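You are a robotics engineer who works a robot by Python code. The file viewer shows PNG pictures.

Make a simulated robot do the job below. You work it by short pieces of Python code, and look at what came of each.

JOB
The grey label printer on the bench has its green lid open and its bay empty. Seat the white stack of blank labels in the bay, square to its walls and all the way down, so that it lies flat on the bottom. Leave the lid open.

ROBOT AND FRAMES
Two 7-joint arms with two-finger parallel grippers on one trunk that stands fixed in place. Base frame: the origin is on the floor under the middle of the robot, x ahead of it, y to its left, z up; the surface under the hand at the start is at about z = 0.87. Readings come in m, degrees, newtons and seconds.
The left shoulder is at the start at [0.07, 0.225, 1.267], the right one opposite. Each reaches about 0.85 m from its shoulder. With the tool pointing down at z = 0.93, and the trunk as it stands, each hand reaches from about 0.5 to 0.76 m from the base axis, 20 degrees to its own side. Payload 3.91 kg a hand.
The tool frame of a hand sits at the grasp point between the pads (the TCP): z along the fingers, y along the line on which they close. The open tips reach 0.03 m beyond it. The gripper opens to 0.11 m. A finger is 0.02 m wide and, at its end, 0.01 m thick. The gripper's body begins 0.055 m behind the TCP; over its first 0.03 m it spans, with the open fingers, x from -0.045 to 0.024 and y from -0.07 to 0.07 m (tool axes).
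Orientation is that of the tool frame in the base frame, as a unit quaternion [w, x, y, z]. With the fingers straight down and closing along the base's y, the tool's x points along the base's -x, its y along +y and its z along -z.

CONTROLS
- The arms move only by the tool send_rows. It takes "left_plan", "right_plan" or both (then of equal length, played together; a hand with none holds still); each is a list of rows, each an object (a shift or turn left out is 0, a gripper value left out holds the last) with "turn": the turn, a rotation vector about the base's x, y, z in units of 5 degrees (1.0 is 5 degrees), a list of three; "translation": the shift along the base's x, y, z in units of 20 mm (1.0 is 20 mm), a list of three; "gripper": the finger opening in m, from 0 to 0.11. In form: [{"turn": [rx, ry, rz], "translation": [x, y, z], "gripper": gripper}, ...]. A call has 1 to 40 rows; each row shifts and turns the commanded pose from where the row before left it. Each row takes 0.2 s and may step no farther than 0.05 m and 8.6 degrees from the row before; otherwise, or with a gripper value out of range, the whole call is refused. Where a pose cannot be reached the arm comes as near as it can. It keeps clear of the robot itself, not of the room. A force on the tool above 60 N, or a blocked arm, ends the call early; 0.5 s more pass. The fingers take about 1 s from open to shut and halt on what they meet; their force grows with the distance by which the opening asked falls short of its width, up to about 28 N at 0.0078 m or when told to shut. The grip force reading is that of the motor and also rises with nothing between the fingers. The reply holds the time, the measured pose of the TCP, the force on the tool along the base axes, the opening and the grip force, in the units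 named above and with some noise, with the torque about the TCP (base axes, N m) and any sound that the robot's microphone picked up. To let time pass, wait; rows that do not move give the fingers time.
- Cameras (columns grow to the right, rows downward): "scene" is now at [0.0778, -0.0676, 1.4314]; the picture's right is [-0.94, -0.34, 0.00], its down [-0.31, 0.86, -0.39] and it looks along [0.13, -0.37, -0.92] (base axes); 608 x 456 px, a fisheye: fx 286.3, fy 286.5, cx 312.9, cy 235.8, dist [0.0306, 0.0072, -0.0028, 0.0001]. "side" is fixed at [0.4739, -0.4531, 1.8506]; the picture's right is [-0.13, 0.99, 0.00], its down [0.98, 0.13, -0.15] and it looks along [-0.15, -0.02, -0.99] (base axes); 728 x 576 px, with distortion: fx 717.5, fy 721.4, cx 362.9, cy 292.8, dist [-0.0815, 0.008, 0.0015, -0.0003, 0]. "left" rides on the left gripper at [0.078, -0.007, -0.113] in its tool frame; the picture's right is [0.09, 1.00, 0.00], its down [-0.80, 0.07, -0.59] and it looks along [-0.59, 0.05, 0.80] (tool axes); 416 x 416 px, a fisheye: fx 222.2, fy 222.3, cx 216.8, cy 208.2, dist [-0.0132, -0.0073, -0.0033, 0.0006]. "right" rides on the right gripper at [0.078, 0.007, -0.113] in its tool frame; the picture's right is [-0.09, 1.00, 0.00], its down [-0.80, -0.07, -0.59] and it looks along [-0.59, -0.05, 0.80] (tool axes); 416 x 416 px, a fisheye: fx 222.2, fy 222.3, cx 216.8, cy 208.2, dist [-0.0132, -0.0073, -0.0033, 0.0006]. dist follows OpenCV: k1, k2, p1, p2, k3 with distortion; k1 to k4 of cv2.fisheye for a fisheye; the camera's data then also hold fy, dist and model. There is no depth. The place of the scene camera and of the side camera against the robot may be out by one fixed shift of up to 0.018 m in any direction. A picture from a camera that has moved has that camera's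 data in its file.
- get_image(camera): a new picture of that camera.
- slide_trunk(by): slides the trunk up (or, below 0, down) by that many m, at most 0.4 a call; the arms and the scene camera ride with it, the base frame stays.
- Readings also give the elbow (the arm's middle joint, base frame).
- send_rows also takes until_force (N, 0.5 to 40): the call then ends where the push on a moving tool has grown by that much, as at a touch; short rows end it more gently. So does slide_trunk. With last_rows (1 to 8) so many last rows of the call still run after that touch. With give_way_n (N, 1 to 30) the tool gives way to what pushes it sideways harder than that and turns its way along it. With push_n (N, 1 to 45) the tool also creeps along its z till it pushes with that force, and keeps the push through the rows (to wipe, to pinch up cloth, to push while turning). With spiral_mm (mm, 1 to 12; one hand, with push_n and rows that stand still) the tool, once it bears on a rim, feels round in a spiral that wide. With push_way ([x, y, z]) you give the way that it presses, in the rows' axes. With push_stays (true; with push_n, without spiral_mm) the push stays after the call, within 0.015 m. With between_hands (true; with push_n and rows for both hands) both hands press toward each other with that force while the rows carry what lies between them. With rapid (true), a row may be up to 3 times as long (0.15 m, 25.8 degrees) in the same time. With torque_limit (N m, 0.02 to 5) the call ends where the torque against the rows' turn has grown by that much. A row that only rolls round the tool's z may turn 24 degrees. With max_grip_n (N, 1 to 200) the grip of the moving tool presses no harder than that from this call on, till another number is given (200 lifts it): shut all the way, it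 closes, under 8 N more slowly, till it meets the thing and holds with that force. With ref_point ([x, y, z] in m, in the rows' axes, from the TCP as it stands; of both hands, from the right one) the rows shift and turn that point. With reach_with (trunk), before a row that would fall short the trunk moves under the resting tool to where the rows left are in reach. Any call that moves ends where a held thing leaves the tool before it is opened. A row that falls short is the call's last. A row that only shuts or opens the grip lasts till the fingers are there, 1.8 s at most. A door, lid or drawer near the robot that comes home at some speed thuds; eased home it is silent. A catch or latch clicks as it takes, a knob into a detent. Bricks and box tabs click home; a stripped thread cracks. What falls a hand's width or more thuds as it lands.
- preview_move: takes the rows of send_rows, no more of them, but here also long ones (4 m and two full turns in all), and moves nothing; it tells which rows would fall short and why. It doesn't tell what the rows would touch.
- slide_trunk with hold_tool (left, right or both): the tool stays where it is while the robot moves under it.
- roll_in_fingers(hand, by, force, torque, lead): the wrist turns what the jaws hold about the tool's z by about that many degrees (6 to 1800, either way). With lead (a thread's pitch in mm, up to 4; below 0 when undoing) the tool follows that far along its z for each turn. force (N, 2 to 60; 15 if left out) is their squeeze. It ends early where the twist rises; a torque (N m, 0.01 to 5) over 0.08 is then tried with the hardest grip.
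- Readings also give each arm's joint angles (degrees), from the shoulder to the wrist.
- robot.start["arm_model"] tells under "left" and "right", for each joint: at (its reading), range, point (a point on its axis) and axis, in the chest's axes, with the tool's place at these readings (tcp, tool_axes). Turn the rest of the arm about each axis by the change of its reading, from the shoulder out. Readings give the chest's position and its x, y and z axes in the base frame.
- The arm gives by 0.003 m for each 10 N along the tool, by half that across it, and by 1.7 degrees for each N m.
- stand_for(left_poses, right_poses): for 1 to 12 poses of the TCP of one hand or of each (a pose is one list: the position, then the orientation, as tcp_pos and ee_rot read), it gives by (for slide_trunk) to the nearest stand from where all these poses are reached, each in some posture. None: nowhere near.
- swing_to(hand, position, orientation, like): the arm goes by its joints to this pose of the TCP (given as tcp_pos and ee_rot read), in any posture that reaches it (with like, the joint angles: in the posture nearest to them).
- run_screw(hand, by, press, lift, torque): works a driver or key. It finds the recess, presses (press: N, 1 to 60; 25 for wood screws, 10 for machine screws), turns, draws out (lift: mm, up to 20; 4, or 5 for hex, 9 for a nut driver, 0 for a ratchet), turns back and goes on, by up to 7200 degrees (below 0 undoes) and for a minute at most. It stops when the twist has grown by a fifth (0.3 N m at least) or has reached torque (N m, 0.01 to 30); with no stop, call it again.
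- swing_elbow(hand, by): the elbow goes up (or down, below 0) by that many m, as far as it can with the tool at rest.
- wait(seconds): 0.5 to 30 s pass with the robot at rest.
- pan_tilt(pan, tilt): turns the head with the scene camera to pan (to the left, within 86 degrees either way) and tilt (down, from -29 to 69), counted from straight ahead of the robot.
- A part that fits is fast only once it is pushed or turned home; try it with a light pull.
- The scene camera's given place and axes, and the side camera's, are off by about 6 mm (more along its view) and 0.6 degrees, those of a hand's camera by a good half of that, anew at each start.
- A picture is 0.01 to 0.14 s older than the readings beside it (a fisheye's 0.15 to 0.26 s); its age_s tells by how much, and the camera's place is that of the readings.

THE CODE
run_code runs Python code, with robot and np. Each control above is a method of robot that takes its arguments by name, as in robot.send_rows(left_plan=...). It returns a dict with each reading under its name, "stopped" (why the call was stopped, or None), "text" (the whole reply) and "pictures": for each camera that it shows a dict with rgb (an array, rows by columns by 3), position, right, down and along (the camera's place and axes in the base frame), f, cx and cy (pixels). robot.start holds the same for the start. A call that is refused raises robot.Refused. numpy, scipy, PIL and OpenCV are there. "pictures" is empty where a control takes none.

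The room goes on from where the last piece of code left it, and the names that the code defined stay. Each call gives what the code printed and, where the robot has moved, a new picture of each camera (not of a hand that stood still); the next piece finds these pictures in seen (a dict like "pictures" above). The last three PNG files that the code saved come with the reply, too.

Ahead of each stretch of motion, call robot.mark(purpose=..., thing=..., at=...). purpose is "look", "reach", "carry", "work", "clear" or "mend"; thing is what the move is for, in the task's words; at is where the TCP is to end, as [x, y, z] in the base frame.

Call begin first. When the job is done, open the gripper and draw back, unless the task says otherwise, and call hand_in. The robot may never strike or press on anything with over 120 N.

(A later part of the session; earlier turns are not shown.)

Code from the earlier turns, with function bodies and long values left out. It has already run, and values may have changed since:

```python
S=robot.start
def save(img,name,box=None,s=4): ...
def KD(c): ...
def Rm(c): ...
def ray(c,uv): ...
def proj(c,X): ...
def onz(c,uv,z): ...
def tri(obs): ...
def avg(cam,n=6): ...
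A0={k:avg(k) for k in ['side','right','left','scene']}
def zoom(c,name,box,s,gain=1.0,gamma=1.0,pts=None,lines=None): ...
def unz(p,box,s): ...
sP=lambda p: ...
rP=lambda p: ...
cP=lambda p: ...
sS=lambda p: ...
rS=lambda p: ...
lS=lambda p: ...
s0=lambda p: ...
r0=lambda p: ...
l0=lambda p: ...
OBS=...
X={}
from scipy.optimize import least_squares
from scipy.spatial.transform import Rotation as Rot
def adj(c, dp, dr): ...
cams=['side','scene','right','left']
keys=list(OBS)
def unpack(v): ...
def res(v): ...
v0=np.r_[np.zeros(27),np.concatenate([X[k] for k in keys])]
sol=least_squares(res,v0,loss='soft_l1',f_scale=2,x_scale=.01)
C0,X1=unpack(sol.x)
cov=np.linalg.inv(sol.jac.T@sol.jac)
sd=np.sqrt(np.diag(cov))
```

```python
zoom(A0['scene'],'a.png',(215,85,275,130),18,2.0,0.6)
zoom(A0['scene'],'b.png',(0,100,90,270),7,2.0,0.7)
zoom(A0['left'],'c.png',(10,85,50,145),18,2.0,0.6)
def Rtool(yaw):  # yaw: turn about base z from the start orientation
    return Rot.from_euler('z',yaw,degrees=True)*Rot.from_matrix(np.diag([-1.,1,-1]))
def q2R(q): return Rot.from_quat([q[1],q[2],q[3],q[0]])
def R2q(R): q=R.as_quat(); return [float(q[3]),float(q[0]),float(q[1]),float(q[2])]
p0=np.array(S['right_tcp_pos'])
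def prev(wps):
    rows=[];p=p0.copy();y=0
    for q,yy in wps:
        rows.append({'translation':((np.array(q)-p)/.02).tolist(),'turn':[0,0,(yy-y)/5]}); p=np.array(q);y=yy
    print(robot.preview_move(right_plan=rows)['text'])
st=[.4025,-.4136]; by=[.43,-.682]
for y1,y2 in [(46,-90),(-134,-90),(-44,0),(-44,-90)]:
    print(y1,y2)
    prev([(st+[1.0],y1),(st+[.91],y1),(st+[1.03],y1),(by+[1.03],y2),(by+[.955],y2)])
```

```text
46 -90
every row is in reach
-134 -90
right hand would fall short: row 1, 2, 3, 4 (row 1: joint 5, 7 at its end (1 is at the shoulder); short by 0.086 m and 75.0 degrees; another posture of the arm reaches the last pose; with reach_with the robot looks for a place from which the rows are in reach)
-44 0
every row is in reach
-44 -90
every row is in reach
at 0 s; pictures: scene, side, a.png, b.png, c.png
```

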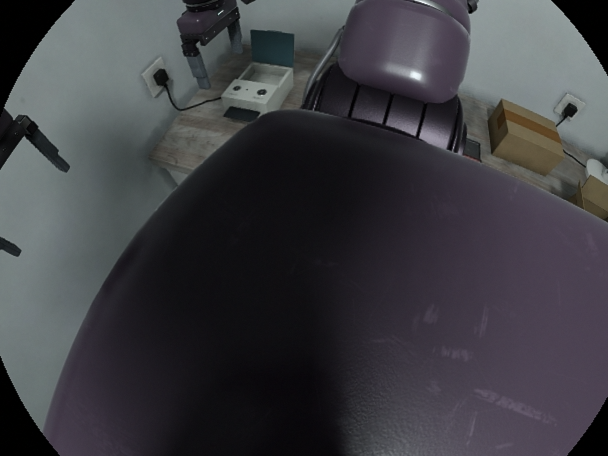

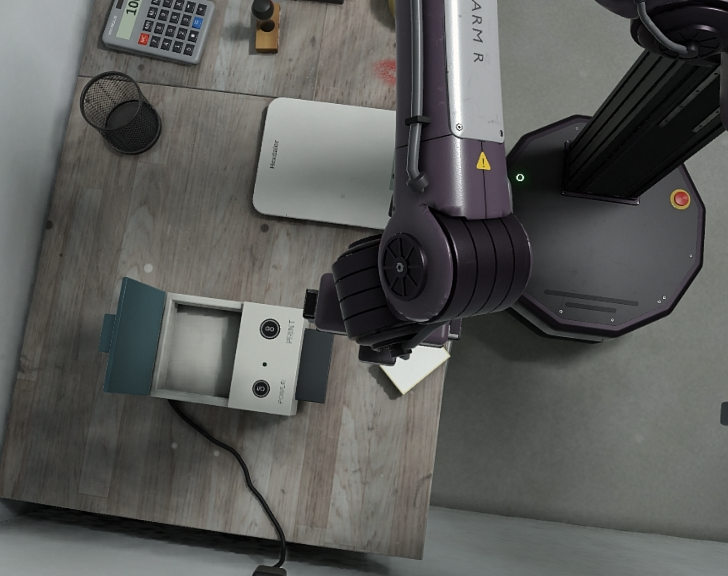

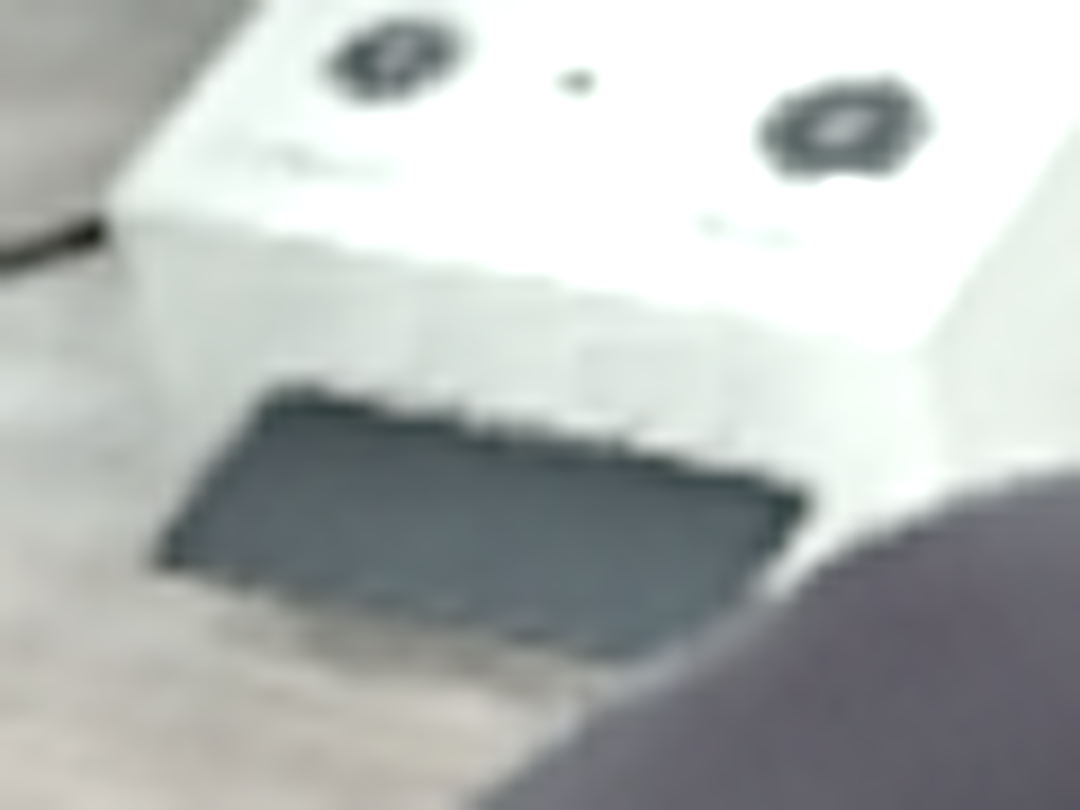

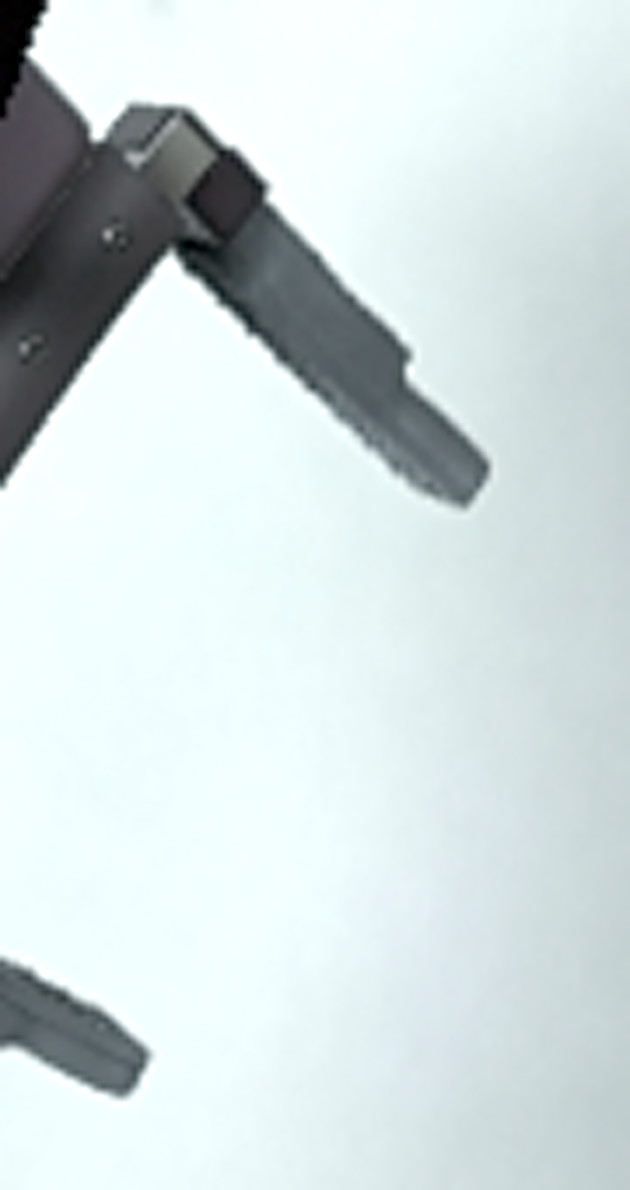

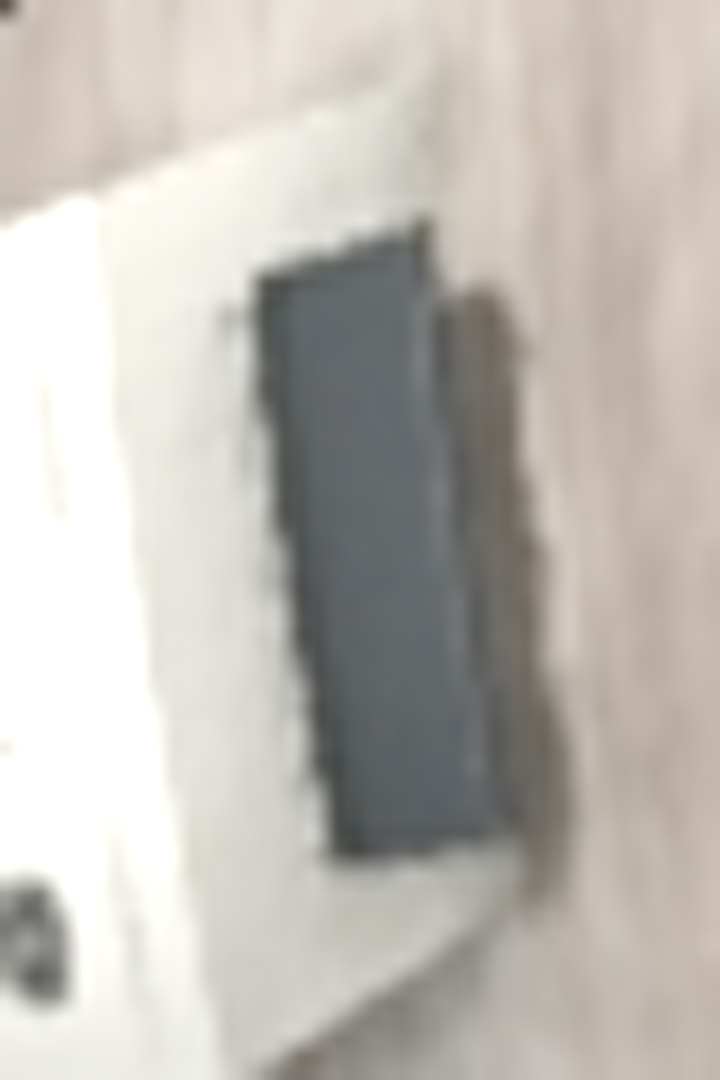

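```python
def state(r):
    return np.array(r['right_tcp_pos']),q2R(r['right_ee_rot'])
def ease(n):
    t=np.linspace(0,1,n+1); return (1-np.cos(np.pi*t))/2
def line_rows(p0,R0,p1,R1,n,g0=None,g1=None):
    s=ease(n); d=np.array(p1)-p0; rv=np.degrees((R1*R0.inv()).as_rotvec()); rows=[]
    for i in range(n):
        k=s[i+1]-s[i]; row={'translation':(d*k/.02).tolist(),'turn':(rv*k/5).tolist()}
        if g1 is not None: row['gripper']=float(g1 if g0 is None else g0+(g1-g0)*(i+1)/n)
        rows.append(row)
    return rows
def show(r):
    print('stopped',r['stopped'])
    print('\n'.join(l for l in r['text'].split('\n') if not l.startswith('left_')))
p,R=state(S)
tgt=[.4025,-.4136,.96]
robot.mark(purpose='reach',thing='white stack of blank labels',at=tgt)
r1=robot.send_rows(right_plan=line_rows(p,R,tgt,Rtool(-44),10,.11,.078))
show(r1)
A1={k:avg(k) for k in ['right','side','left']}
zoom(A1['right'],'a.png',(0,0,416,416),3,1.2)
```

```text
stopped None
t: 3.3
right_tcp_pos: [0.4024, -0.4139, 0.9606]
right_ee_rot: [-0.003, 0.374, 0.927, 0.0]
right_contact_force: [0.0, 0.0, -0.4]
right_wrist_torque: [0.02, 0.03, 0.01]
right_gripper_width: 0.0784
right_finger_force: 0.0
right_joint angles: [-32.9, 117.5, 8.7, 110.3, -57.0, 12.6, 168.2]
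right_elbow: [0.1628, -0.4912, 1.374]
right joints allow a turn about the tool's z of: [0.0, -350.0]
trunk travel left (down, up): [-0.762, 0.178]
chest position: [0.0041, -0.0031, 1.266]
chest axes: [[1.0, 0.0, -0.0035], [0.0, 1.0, 0.0024], [0.0035, -0.0024, 1.0]]
head pan, tilt: [-70.2, 66.6]
at 3 s; pictures: scene, right, side, a.png
```

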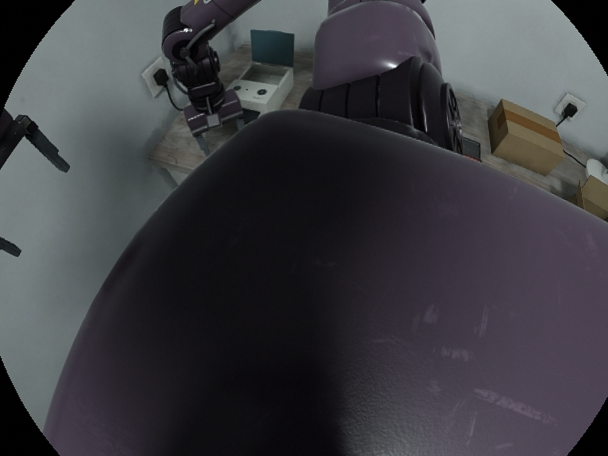

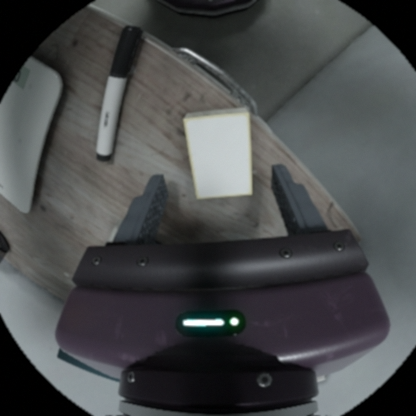

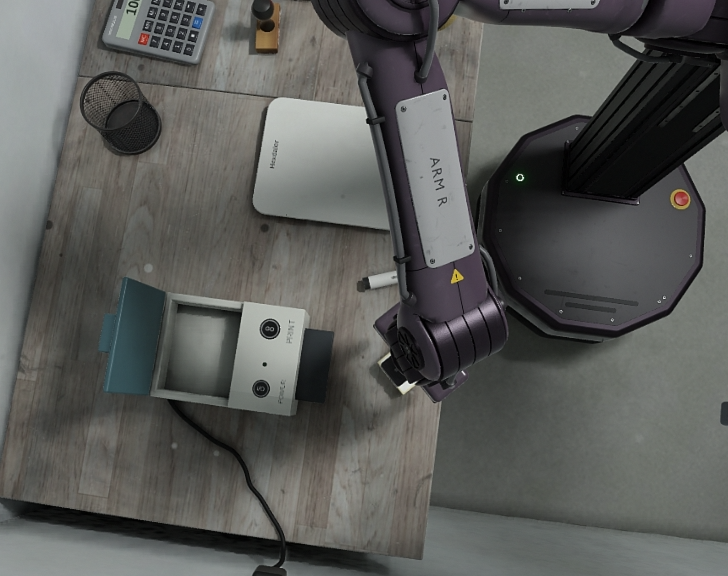

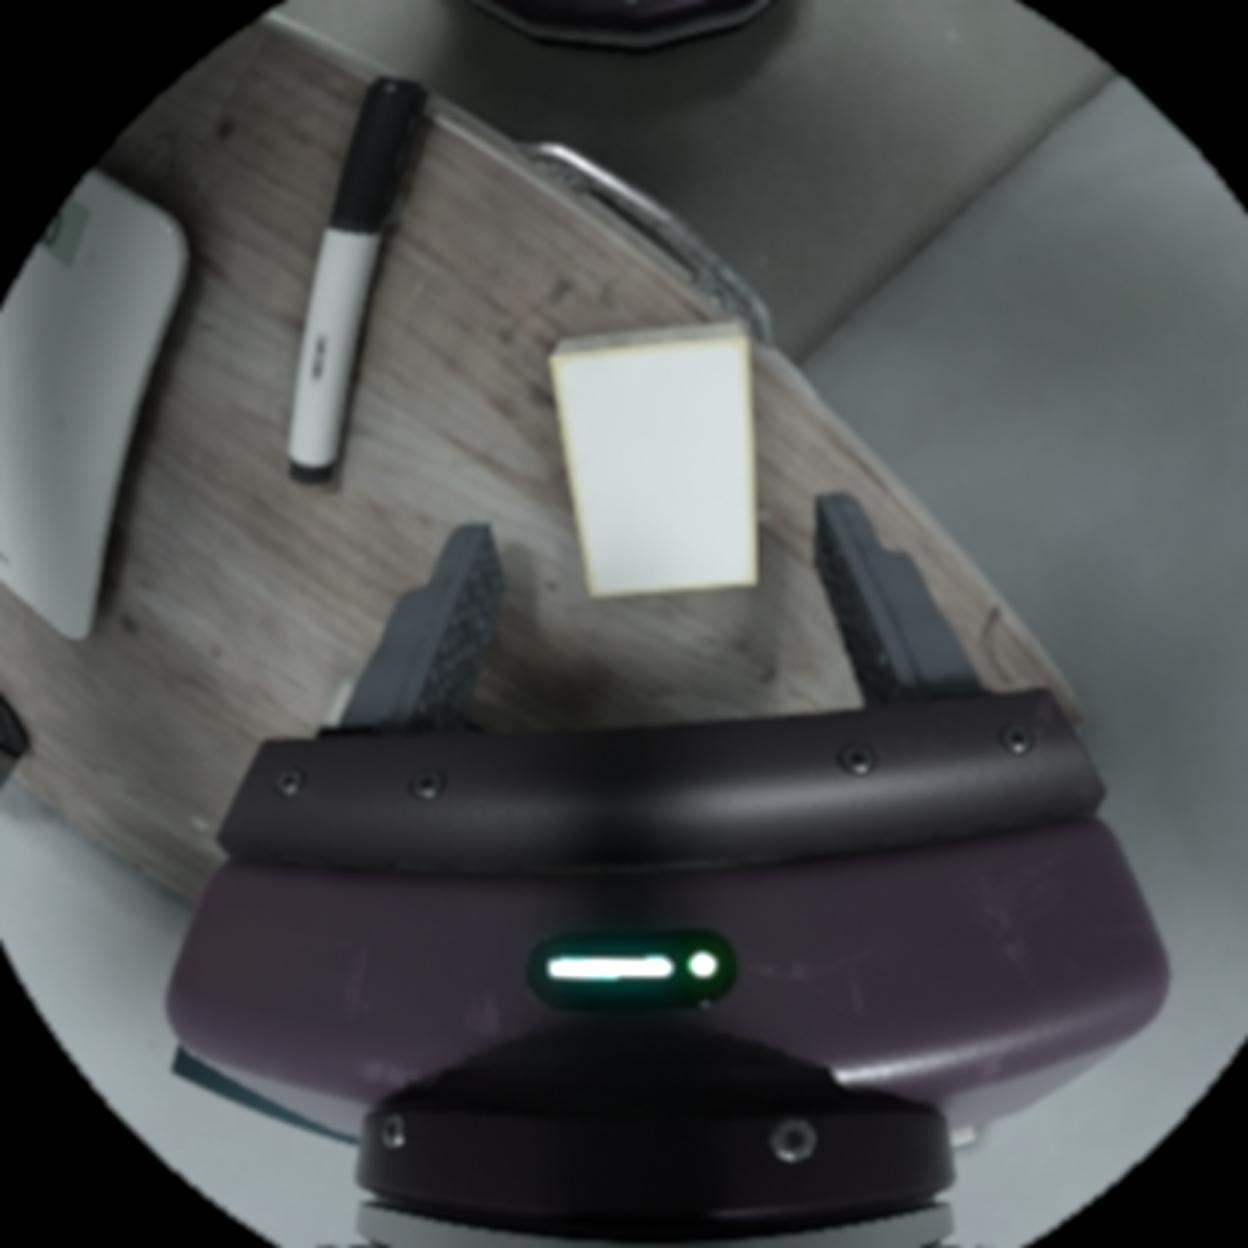

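```python
from scipy.ndimage import map_coordinates
def edge_pts(c,a,b,n=14,w=3.5,lo=.12,hi=.88,sign=0):
    # subpixel edge points near the picture of the 3D segment a-b
    g=c['flt'][...,:2].mean(2); out=[]
    for t in np.linspace(lo,hi,n):
        u=proj(c,a+(b-a)*t); u2=proj(c,a+(b-a)*(t+.01)); d=(u2-u)/np.linalg.norm(u2-u); nn=np.array([-d[1],d[0]])
        s=np.arange(-w,w+.01,.1); pr=0
        for o in(-1,0,1):
            q=u+o*d+s[:,None]*nn; pr=pr+map_coordinates(g,[q[:,1],q[:,0]],order=3)
        gr=np.gradient(pr); gr=np.abs(gr) if sign==0 else gr*sign
        i=np.argmax(gr); m=(np.abs(s-s[i])<1.5); wt=np.clip(gr-.5*gr[i],0,None)*m
        out.append(u+nn*(s*wt).sum()/wt.sum())
    return np.array(out)
c=A1['right']
cs=[unz(p,(0,0),3) for p in [(552,356),(749,334),(757,584),(591,598)]]
for k,u in zip('ABCD',cs):
    print(k,tri([(c,u),(A0['right'],OBS['s'+k][0][1])]),onz(c,u,.896))
def rect(v):
    cx,cy,z,a,L,W=v; e=np.array([np.cos(a),np.sin(a),0]); f=np.array([-np.sin(a),np.cos(a),0]); o=np.array([cx,cy,z])
    return [o-e*L/2-f*W/2,o-e*L/2+f*W/2,o+e*L/2+f*W/2,o+e*L/2-f*W/2]
def line_res(c,pts,a,b):
    n=np.cross(a-c['position'],b-c['position']); n/=np.linalg.norm(n)
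    return np.atleast_2d(ray(c,pts))@n*c['f']
views={'r1':(A1['right'],[onz(c,u,.896) for u in cs]),'r0':(A0['right'],[onz(A0['right'],OBS['s'+k][0][1],.896) for k in 'ABCD']),'l0':(A0['left'],[onz(A0['left'],OBS['s'+k][1][1],.896) for k in 'ABCD'])}
E={k:[edge_pts(cc,Q[i],Q[(i+1)%4],w=2.5) for i in range(4)] for k,(cc,Q) in views.items()}
for use in (['r1','r0'],['r1','r0','l0']):
    def rs(v):
        Q=rect(v); return np.concatenate([line_res(views[k][0],E[k][i],Q[i],Q[(i+1)%4]) for k in use for i in range(4)])
    s=least_squares(rs,[.4025,-.4136,.896,np.radians(-44),.08,.054]); print(use,s.x,np.degrees(s.x[3]),np.std(s.fun))
for k in views:
  for z in (.892,.896,.900):
    def rs(v):
        Q=rect([v[0],v[1],z,v[2],v[3],v[4]]); return np.concatenate([line_res(views[k][0],E[k][i],Q[i],Q[(i+1)%4]) for i in range(4)])
    s=least_squares(rs,[.4025,-.4136,np.radians(-44),.08,.054]); print(k,z,s.x,np.degrees(s.x[2]),np.std(s.fun))
p1,R1=state(r1)
L=[]
for sg in(-1,1):
    q=[p1+R1.apply([x,sg*(.0392+y),z]) for x,y,z in [(.01,0,-.03),(.01,0,.03),(.01,.01,.03),(.01,.01,0),(-.01,0,.03),(-.01,0,-.03)]]
    L+=[(q[0],q[1]),(q[1],q[2]),(q[2],q[3]),(q[1],q[4]),(q[4],q[5])]
zoom(c,'a.png',(100,90,340,260),6,1.3,.8,pts=np.concatenate(E['r1']),lines=L)
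rows=line_rows(p1,R1,st+[.908],Rtool(-44),3)+line_rows(np.array(st+[.908]),Rtool(-44),st+[1.02],Rtool(-44),5)+line_rows(np.array(st+[1.02]),Rtool(-44),by+[1.02],Rtool(-90),14)+line_rows(np.array(by+[1.02]),Rtool(-90),by+[.95],Rtool(-90),5)
print(robot.preview_move(right_plan=rows)['text'])
```

```text
A (array([ 0.3557, -0.4045,  0.8924]), [array([-2.4, -2.9]), array([-0.3,  1.8])]) [ 0.3587 -0.4042  0.896 ]
B (array([ 0.3919, -0.3646,  0.898 ]), [array([-2. , -1.8]), array([0.1, 1.3])]) [ 0.3946 -0.3646  0.896 ]
C (array([ 0.4515, -0.4201,  0.8959]), [array([-1.3, -0.7]), array([0.3, 0.8])]) [ 0.4531 -0.4198  0.896 ]
D (array([ 0.415 , -0.4611,  0.8925]), [array([-2. , -1.5]), array([0.3, 1.4])]) [ 0.4163 -0.4592  0.896 ]
['r1', 'r0'] [ 0.4049 -0.4127  0.8941 -0.7537  0.0798  0.0544] -43.18655154407454 1.1960756193360027
['r1', 'r0', 'l0'] [ 0.4035 -0.412   0.8987 -0.755   0.0783  0.0532] -43.25673090687612 1.2029651100156864
r1 0.892 [ 0.4066 -0.4135 -0.7517  0.0808  0.0549] -43.07081902380445 0.08442809677787423
r1 0.896 [ 0.4054 -0.4122 -0.7517  0.0791  0.0537] -43.07081903177634 0.08442809677773983
r1 0.9 [ 0.4042 -0.411  -0.7517  0.0773  0.0525] -43.07081902537876 0.08442809677790683
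r0 0.892 [ 0.4018 -0.4126 -0.7552  0.0811  0.0548] -43.27107893716602 0.07740788530393478
r0 0.896 [ 0.4007 -0.4131 -0.7552  0.0802  0.0542] -43.2710789287038 0.07740788530394228
r0 0.9 [ 0.3997 -0.4136 -0.7552  0.0793  0.0536] -43.27107891876481 0.07740788530395515
l0 0.892 [ 0.4026 -0.4201 -0.7625  0.081   0.0546] -43.69046015377245 0.036957795717140474
l0 0.896 [ 0.4022 -0.4172 -0.7625  0.0803  0.0541] -43.69046015174345 0.036957795717077295
l0 0.9 [ 0.4018 -0.4143 -0.7625  0.0796  0.0536] -43.690460158438306 0.036957795717098556
every row is in reach
at 3 s; pictures: scene, side, a.png
```

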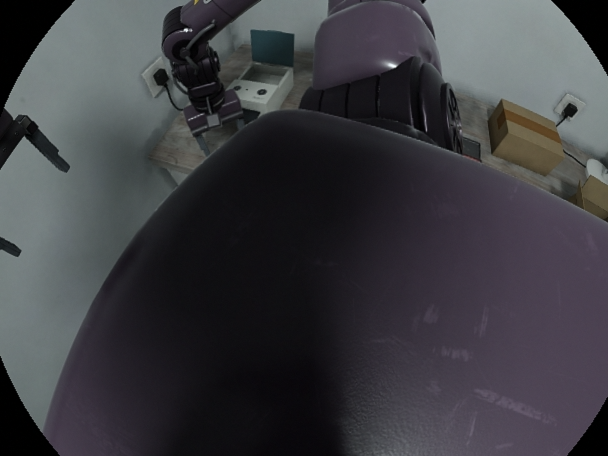

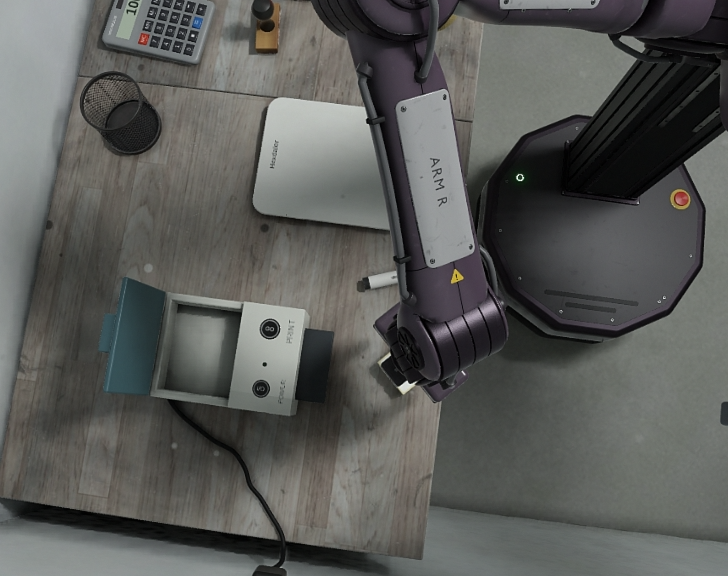

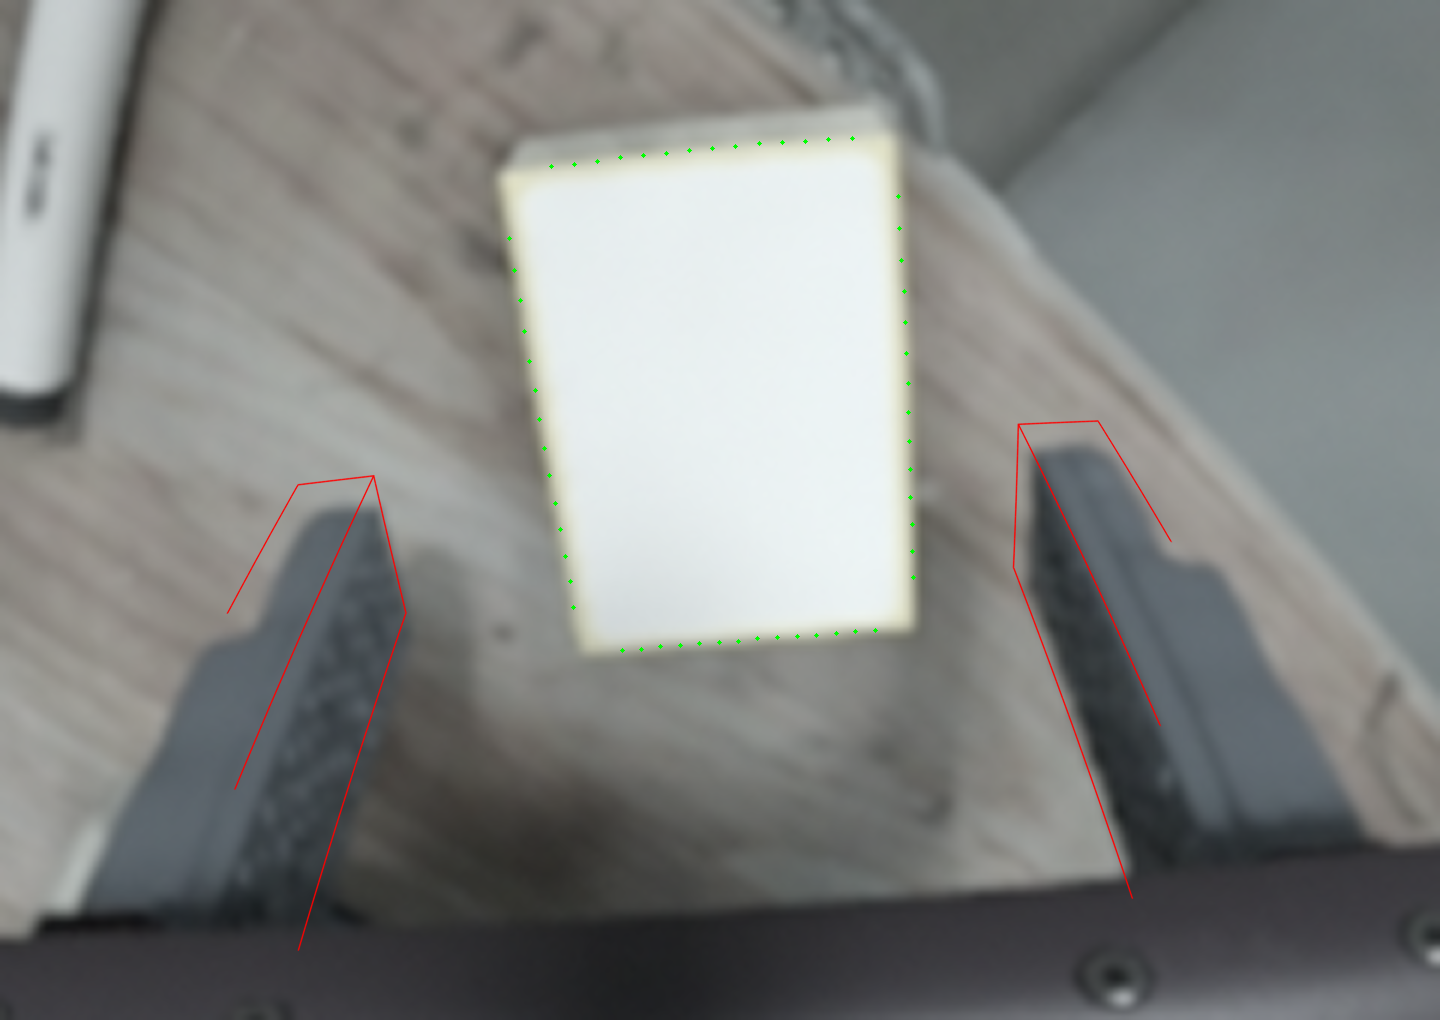

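```python
M=S['arm_model']['right']
def fk(q,r=r1):
    T=np.eye(4); pts=[]
    for i in range(7):
        a=np.array(M['axis'][i]);a/=np.linalg.norm(a); o=np.array(M['point'][i]); pts.append((T@np.r_[o,1])[:3])
        Ri=Rot.from_rotvec(a*np.radians(q[i]-M['at'][i])).as_matrix(); Ti=np.eye(4);Ti[:3,:3]=Ri;Ti[:3,3]=o-Ri@o; T=T@Ti
    Ca=np.array(r['chest axes']).T; cp=np.array(r['chest position'])
    return cp+Ca@(T@np.r_[M['tcp'],1])[:3],Ca@T[:3,:3]@np.array(M['tool_axes']).T,[cp+Ca@x for x in pts]
q1=np.array(r1['right_joint angles']); print(fk(q1)[:2])
lo,hi=np.array(M['range']).T
def ik(p,R,q0,m=4):
    def f(q):
        a,b,_=fk(q); return np.r_[(a-p)*1000,np.degrees((Rot.from_matrix(b)*R.inv()).as_rotvec())*5,(q-q0)*.01]
    s=least_squares(f,np.clip(q0,lo+m+.01,hi-m-.01),bounds=(lo+m,hi-m)); return s.x,np.abs(s.fun[:6]).max()
for yend in (-90,0):
    q=q1
    for t in np.linspace(0,1,6):
        pp=np.array(st+[1.02])*(1-t)+np.array(by+[1.02])*t
        q,e=ik(pp,Rtool(-44+(yend+44)*t),q); print(yend,round(t,1),np.round(q),round(e,2),fk(q)[2][3])
    q,e=ik(np.array(by+[.95]),Rtool(yend),q); print(np.round(q),round(e,2),fk(q)[2][3])
```

```text
(array([ 0.3994, -0.4129,  0.9634]), array([[-0.7189,  0.6951, -0.0017],
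       [ 0.6952,  0.7189,  0.0008],
       [ 0.0018, -0.0006, -1.    ]]))
-90 0.0 [-23. 118.   8. 112. -64.  18. 167.] 0.0 [ 0.1438 -0.4875  1.393 ]
-90 0.2 [-21. 116.   4. 103. -66.  20. 167.] 0.0 [ 0.1366 -0.493   1.3851]
-90 0.4 [-23. 116.   2.  93. -66.  22. 166.] 0.0 [ 0.1392 -0.4946  1.3799]
-90 0.6 [-29. 117.   3.  82. -65.  27. 167.] 0.0 [ 0.1522 -0.4926  1.376 ]
-90 0.8 [-39. 118.   6.  68. -64.  34. 168.] 0.0 [ 0.1756 -0.488   1.3667]
-90 1.0 [-55. 122.  12.  48. -64.  44. 168.] 0.0 [ 0.2123 -0.4787  1.3424]
[-62. 114.  23.  52. -61.  33. 168.] 10.25 [ 0.193  -0.4957  1.311 ]
0 0.0 [-23. 118.   8. 112. -64.  18. 167.] 0.0 [ 0.1438 -0.4875  1.393 ]
0 0.2 [-20. 119.   1. 104. -63.  21. 150.] 0.0 [ 0.1392 -0.4878  1.3949]
0 0.4 [-22. 120.  -3.  95. -60.  26. 133.] 0.0 [ 0.1453 -0.4842  1.3987]
0 0.6 [-27. 123.  -6.  84. -55.  32. 119.] 0.0 [ 0.1617 -0.4781  1.4001]
0 0.8 [-36. 126.  -8.  72. -49.  41. 106.] 0.0 [ 0.1869 -0.4707  1.3941]
0 1.0 [-47. 128. -10.  58. -40.  52.  97.] 0.0 [ 0.2163 -0.4646  1.3739]
[-60. 125.  -3.  55. -34.  48. 101.] 0.0 [ 0.2269 -0.4724  1.3341]
at 3 s; pictures: none, as the robot has not moved
```

```python
for q0 in ([-60,100,40,52,-70,25,160],[-60,90,50,52,-60,10,160],[-55,122,12,48,-64,44,160]):
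    q,e=ik(np.array(by+[.95]),Rtool(-90),np.array(q0,float)); print(np.round(q),round(e,2),fk(q)[2][3])
# the self-motion at the final pose: joint 7 against joint 3
for j3 in range(-40,100,10):
    def f(x):
        q=np.r_[x[:2],j3,x[2:]]; a,b,_=fk(q); return np.r_[(a-np.array(by+[.95]))*1000,np.degrees((Rot.from_matrix(b)*Rtool(-90).inv()).as_rotvec())*5]
    s=least_squares(f,[-60,125,55,-30,48,190] if j3==-40 else s.x); q=np.r_[s.x[:2],j3,s.x[2:]]; print(np.round(q),round(s.cost,2),fk(q)[2][3])
```

```text
[-62. 114.  23.  52. -61.  33. 168.] 10.25 [ 0.193  -0.4957  1.311 ]
[-62. 114.  23.  52. -61.  33. 168.] 10.25 [ 0.193  -0.4957  1.311 ]
[-62. 114.  23.  52. -61.  33. 168.] 10.25 [ 0.193  -0.4957  1.311 ]
[-69. 138. -40.  54.  38.  47. 248.] 0.0 [ 0.2763 -0.4341  1.33  ]
[-62. 135. -30.  58.  14.  51. 229.] 0.0 [ 0.2594 -0.444   1.3473]
[-59. 131. -20.  59.  -7.  51. 213.] 0.0 [ 0.2436 -0.4559  1.3494]
[-59. 127. -10.  57. -24.  50. 199.] 0.0 [ 0.2323 -0.4664  1.3421]
[-61. 124.   0.  54. -37.  47. 189.] 0.0 [ 0.2252 -0.4743  1.3307]
[-64. 121.  10.  50. -47.  44. 180.] 0.0 [ 0.2212 -0.4796  1.3182]
[-68. 119.  20.  47. -55.  41. 173.] 0.0 [ 0.2192 -0.483   1.3059]
[-73. 118.  30.  43. -62.  37. 166.] 0.0 [ 0.2187 -0.4848  1.2942]
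[-78. 117.  40.  39. -67.  33. 161.] 0.0 [ 0.2191 -0.4855  1.2834]
[-82. 117.  50.  36. -72.  29. 156.] 0.0 [ 0.2204 -0.4852  1.2734]
[-87. 117.  60.  32. -76.  24. 152.] 0.0 [ 0.2224 -0.4841  1.2643]
[-91. 118.  70.  28. -79.  18. 148.] 0.0 [ 0.2251 -0.4824  1.2561]
[-95. 118.  80.  24. -82.  12. 144.] 0.0 [ 0.2283 -0.4801  1.2491]
[-98. 119.  90.  21. -84.   5. 140.] 0.0 [ 0.2317 -0.4774  1.2434]
at 3 s; pictures: none, as the robot has not moved
```

```python
for dz in (0,.03,.053,.08):
    for z in (1.02,.95):
        for m in (4,8):
            q,e=ik(np.array(by+[z+dz]),Rtool(-90),np.array([-55,122,12,48,-64,44,160.]),m); print(dz,z,m,np.round(q),round(e,2))
print(robot.stand_for(right_poses=[st+[.908]+R2q(Rtool(-44)),by+[1.02]+R2q(Rtool(-90)),by+[.945]+R2q(Rtool(-90))])['text'])
```

```text
0 1.02 4 [-56. 121.  14.  47. -65.  43. 167.] 0.0
0 1.02 8 [-58. 120.  18.  46. -68.  41. 164.] 0.0
0 0.95 4 [-62. 114.  23.  52. -61.  33. 168.] 10.25
0 0.95 8 [-58. 110.  26.  55. -64.  28. 164.] 18.97
0.03 1.02 4 [-52. 123.  12.  46. -69.  45. 164.] 0.0
0.03 1.02 8 [-52. 123.  12.  46. -69.  45. 164.] 0.0
0.03 0.95 4 [-62. 118.  20.  48. -62.  39. 168.] 1.77
0.03 0.95 8 [-58. 114.  24.  51. -67.  32. 164.] 10.06
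0.053 1.02 4 [-50. 124.  10.  45. -72.  47. 162.] 0.0
0.053 1.02 8 [-50. 124.  10.  45. -72.  47. 162.] 0.0
0.053 0.95 4 [-58. 120.  15.  48. -63.  42. 168.] 0.0
0.053 0.95 8 [-58. 118.  21.  48. -68.  36. 164.] 3.71
0.08 1.02 4 [-48. 127.   7.  43. -74.  50. 159.] 0.0
0.08 1.02 8 [-48. 127.   7.  43. -74.  50. 159.] 0.0
0.08 0.95 4 [-54. 122.  13.  47. -66.  43. 166.] 0.0
0.08 0.95 8 [-56. 121.  16.  46. -68.  42. 164.] 0.0
by: -0.1
at 3 s; pictures: scene, side
```

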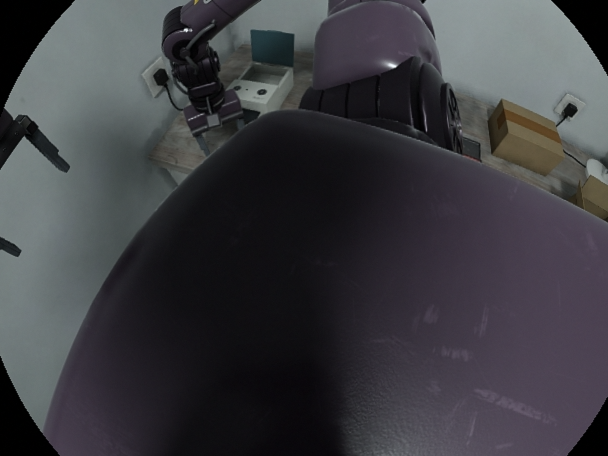

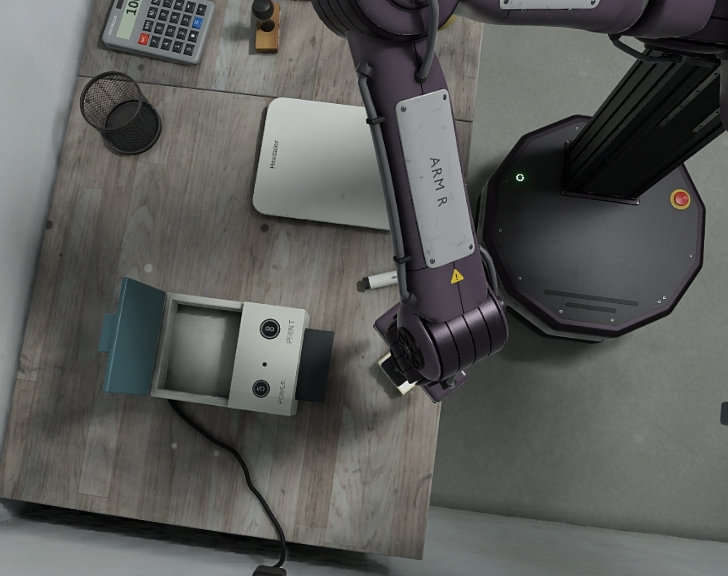

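```python
g=[.4038,-.4125,.9076]
robot.mark(purpose='reach',thing='white stack of blank labels',at=g)
r2=robot.slide_trunk(by=-.053); show(r2)
p,R=state(r2)
if r2['stopped'] is None and np.linalg.norm(r2['right_contact_force'])<4 and np.linalg.norm(p-g)<.006:
    rows=line_rows(p,R,g,Rtool(-43.2),2,.078,.066)+[{'gripper':0.0}]
    r3=robot.send_rows(right_plan=rows,max_grip_n=18); show(r3)
    A3={'right':avg('right')}
    zoom(A3['right'],'a.png',(0,0,416,416),3,1.2)
```

```text
stopped None
t: 4.5
right_tcp_pos: [0.4021, -0.414, 0.9086]
right_ee_rot: [-0.003, 0.374, 0.927, 0.0]
right_contact_force: [0.7, 0.1, 0.2]
right_wrist_torque: [-0.01, -0.02, -0.01]
right_gripper_width: 0.0784
right_finger_force: 0.0
right_joint angles: [-32.8, 118.2, 8.1, 110.5, -56.1, 13.0, 168.6]
right_elbow: [0.1637, -0.4898, 1.3247]
trunk travel left (down, up): [-0.709, 0.231]
chest position: [0.0038, -0.0025, 1.2141]
chest axes: [[1.0, 0.0, -0.0032], [0.0, 1.0, 0.0023], [0.0032, -0.0023, 1.0]]
head pan, tilt: [-70.2, 66.6]
stopped None
t: 7.4
right_tcp_pos: [0.4037, -0.4111, 0.9069]
right_ee_rot: [0.001, 0.369, 0.929, -0.002]
right_contact_force: [-0.4, 0.2, 0.4]
right_wrist_torque: [0.0, 0.02, 0.02]
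right_gripper_width: 0.0
right_finger_force: 6.9
right_joint angles: [-33.5, 118.6, 8.6, 110.9, -55.8, 12.1, 168.9]
right_elbow: [0.169, -0.4893, 1.327]
right joints allow a turn about the tool's z of: [10.0, -350.0]
trunk travel left (down, up): [-0.709, 0.231]
chest position: [0.0028, -0.0018, 1.2135]
chest axes: [[1.0, 0.0, -0.0036], [0.0, 1.0, 0.0024], [0.0036, -0.0024, 1.0]]
head pan, tilt: [-70.2, 66.6]
at 7 s; pictures: scene, right, left, side, a.png
```

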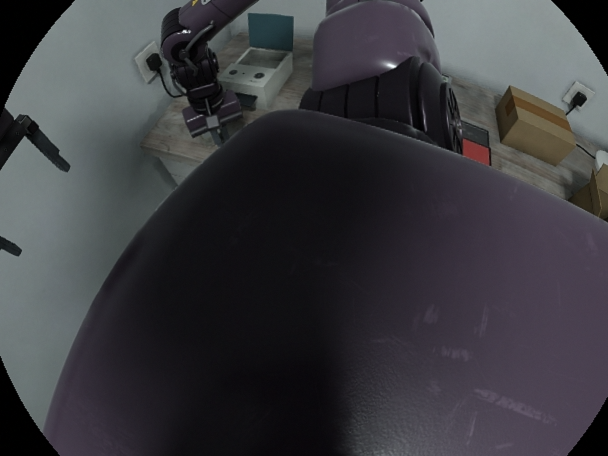

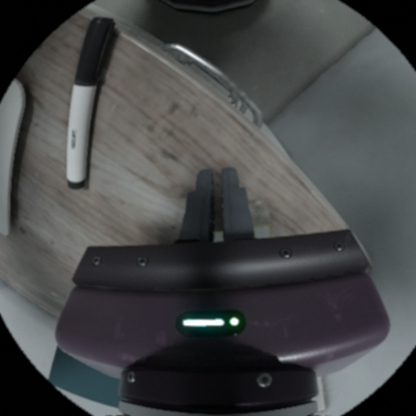

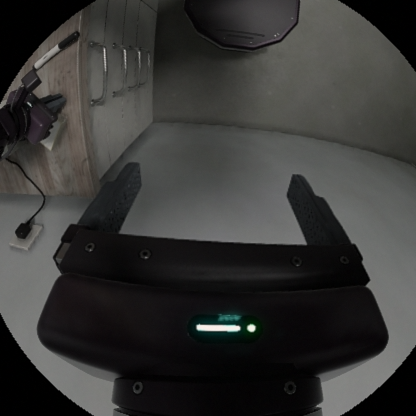

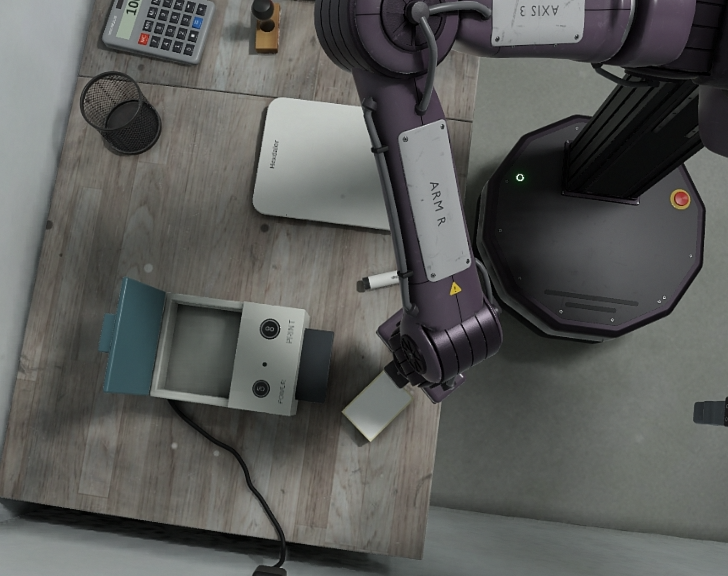

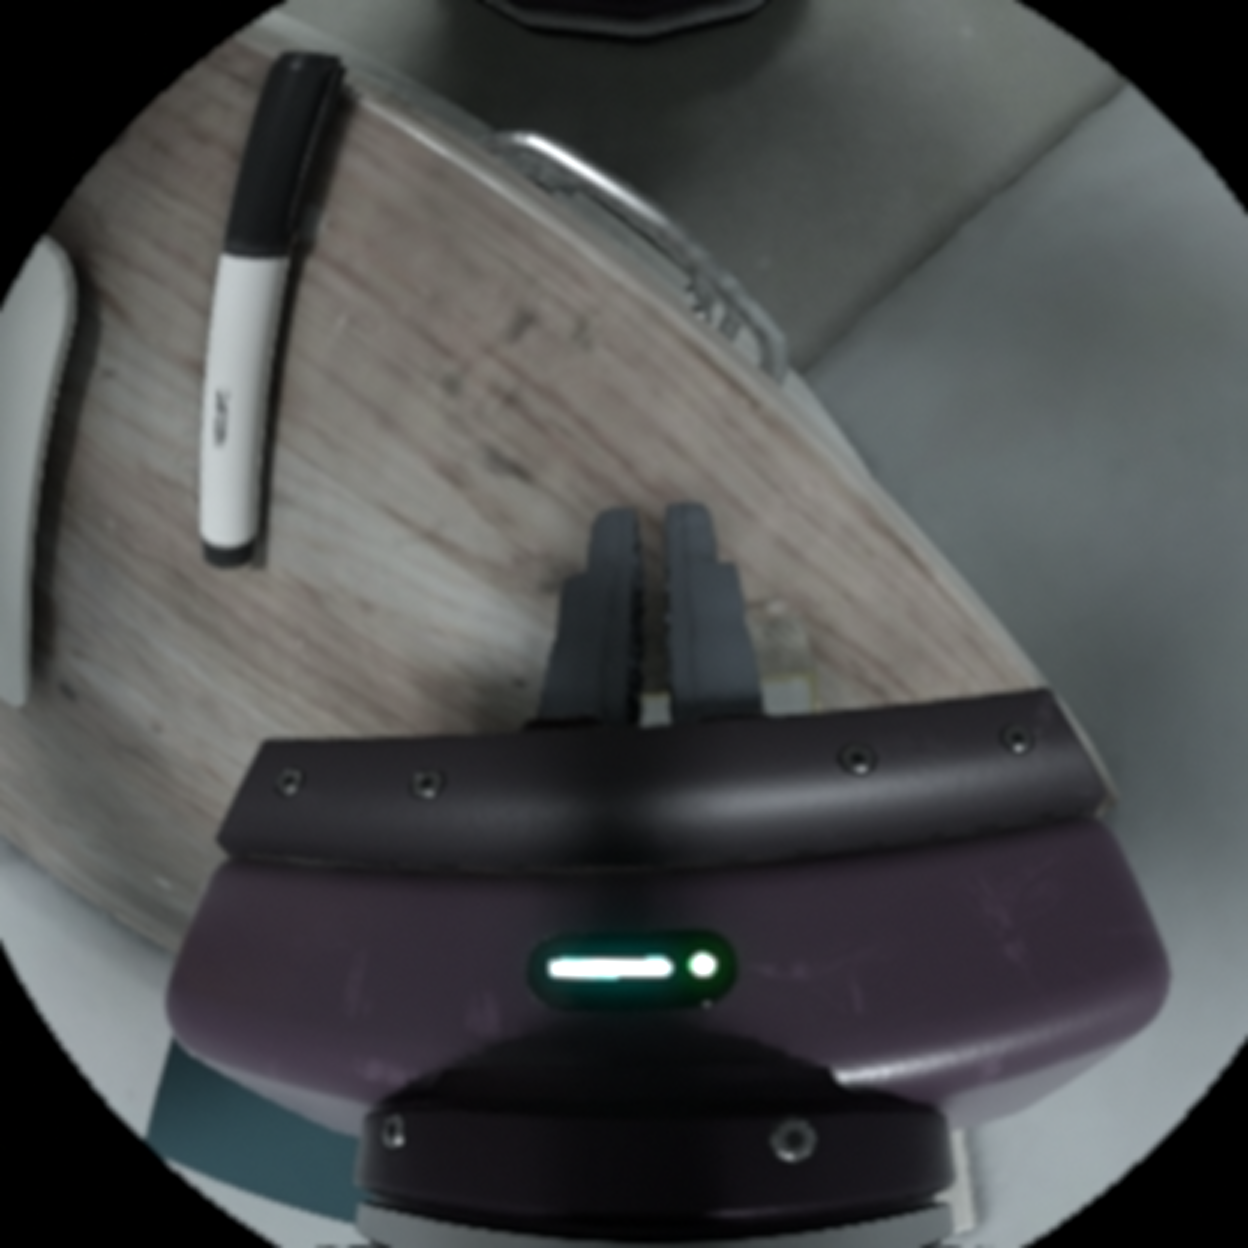

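```python
print(list(r2['pictures']),list(r3['pictures']))
A3.update({k:avg(k) for k in ['side','left']})
def cal(c,k):
    i=cams.index(k); c=adj(c,sol.x[6*i:6*i+3],sol.x[6*i+3:6*i+6])
    if i<2: c['position']=c['position']+sol.x[24:27]
    return c
cs_=cal(A3['side'],'side')
zoom(cs_,'a.png',(325,355,435,455),10,1.3)
zoom(A3['left'],'b.png',(0,70,110,180),9,1.8,.8)
if 'side' in r3['pictures']: zoom(r3['pictures']['side'],'c.png',(325,355,435,455),10,1.3)
```

```text
[] []
at 7 s; pictures: a.png, b.png
```

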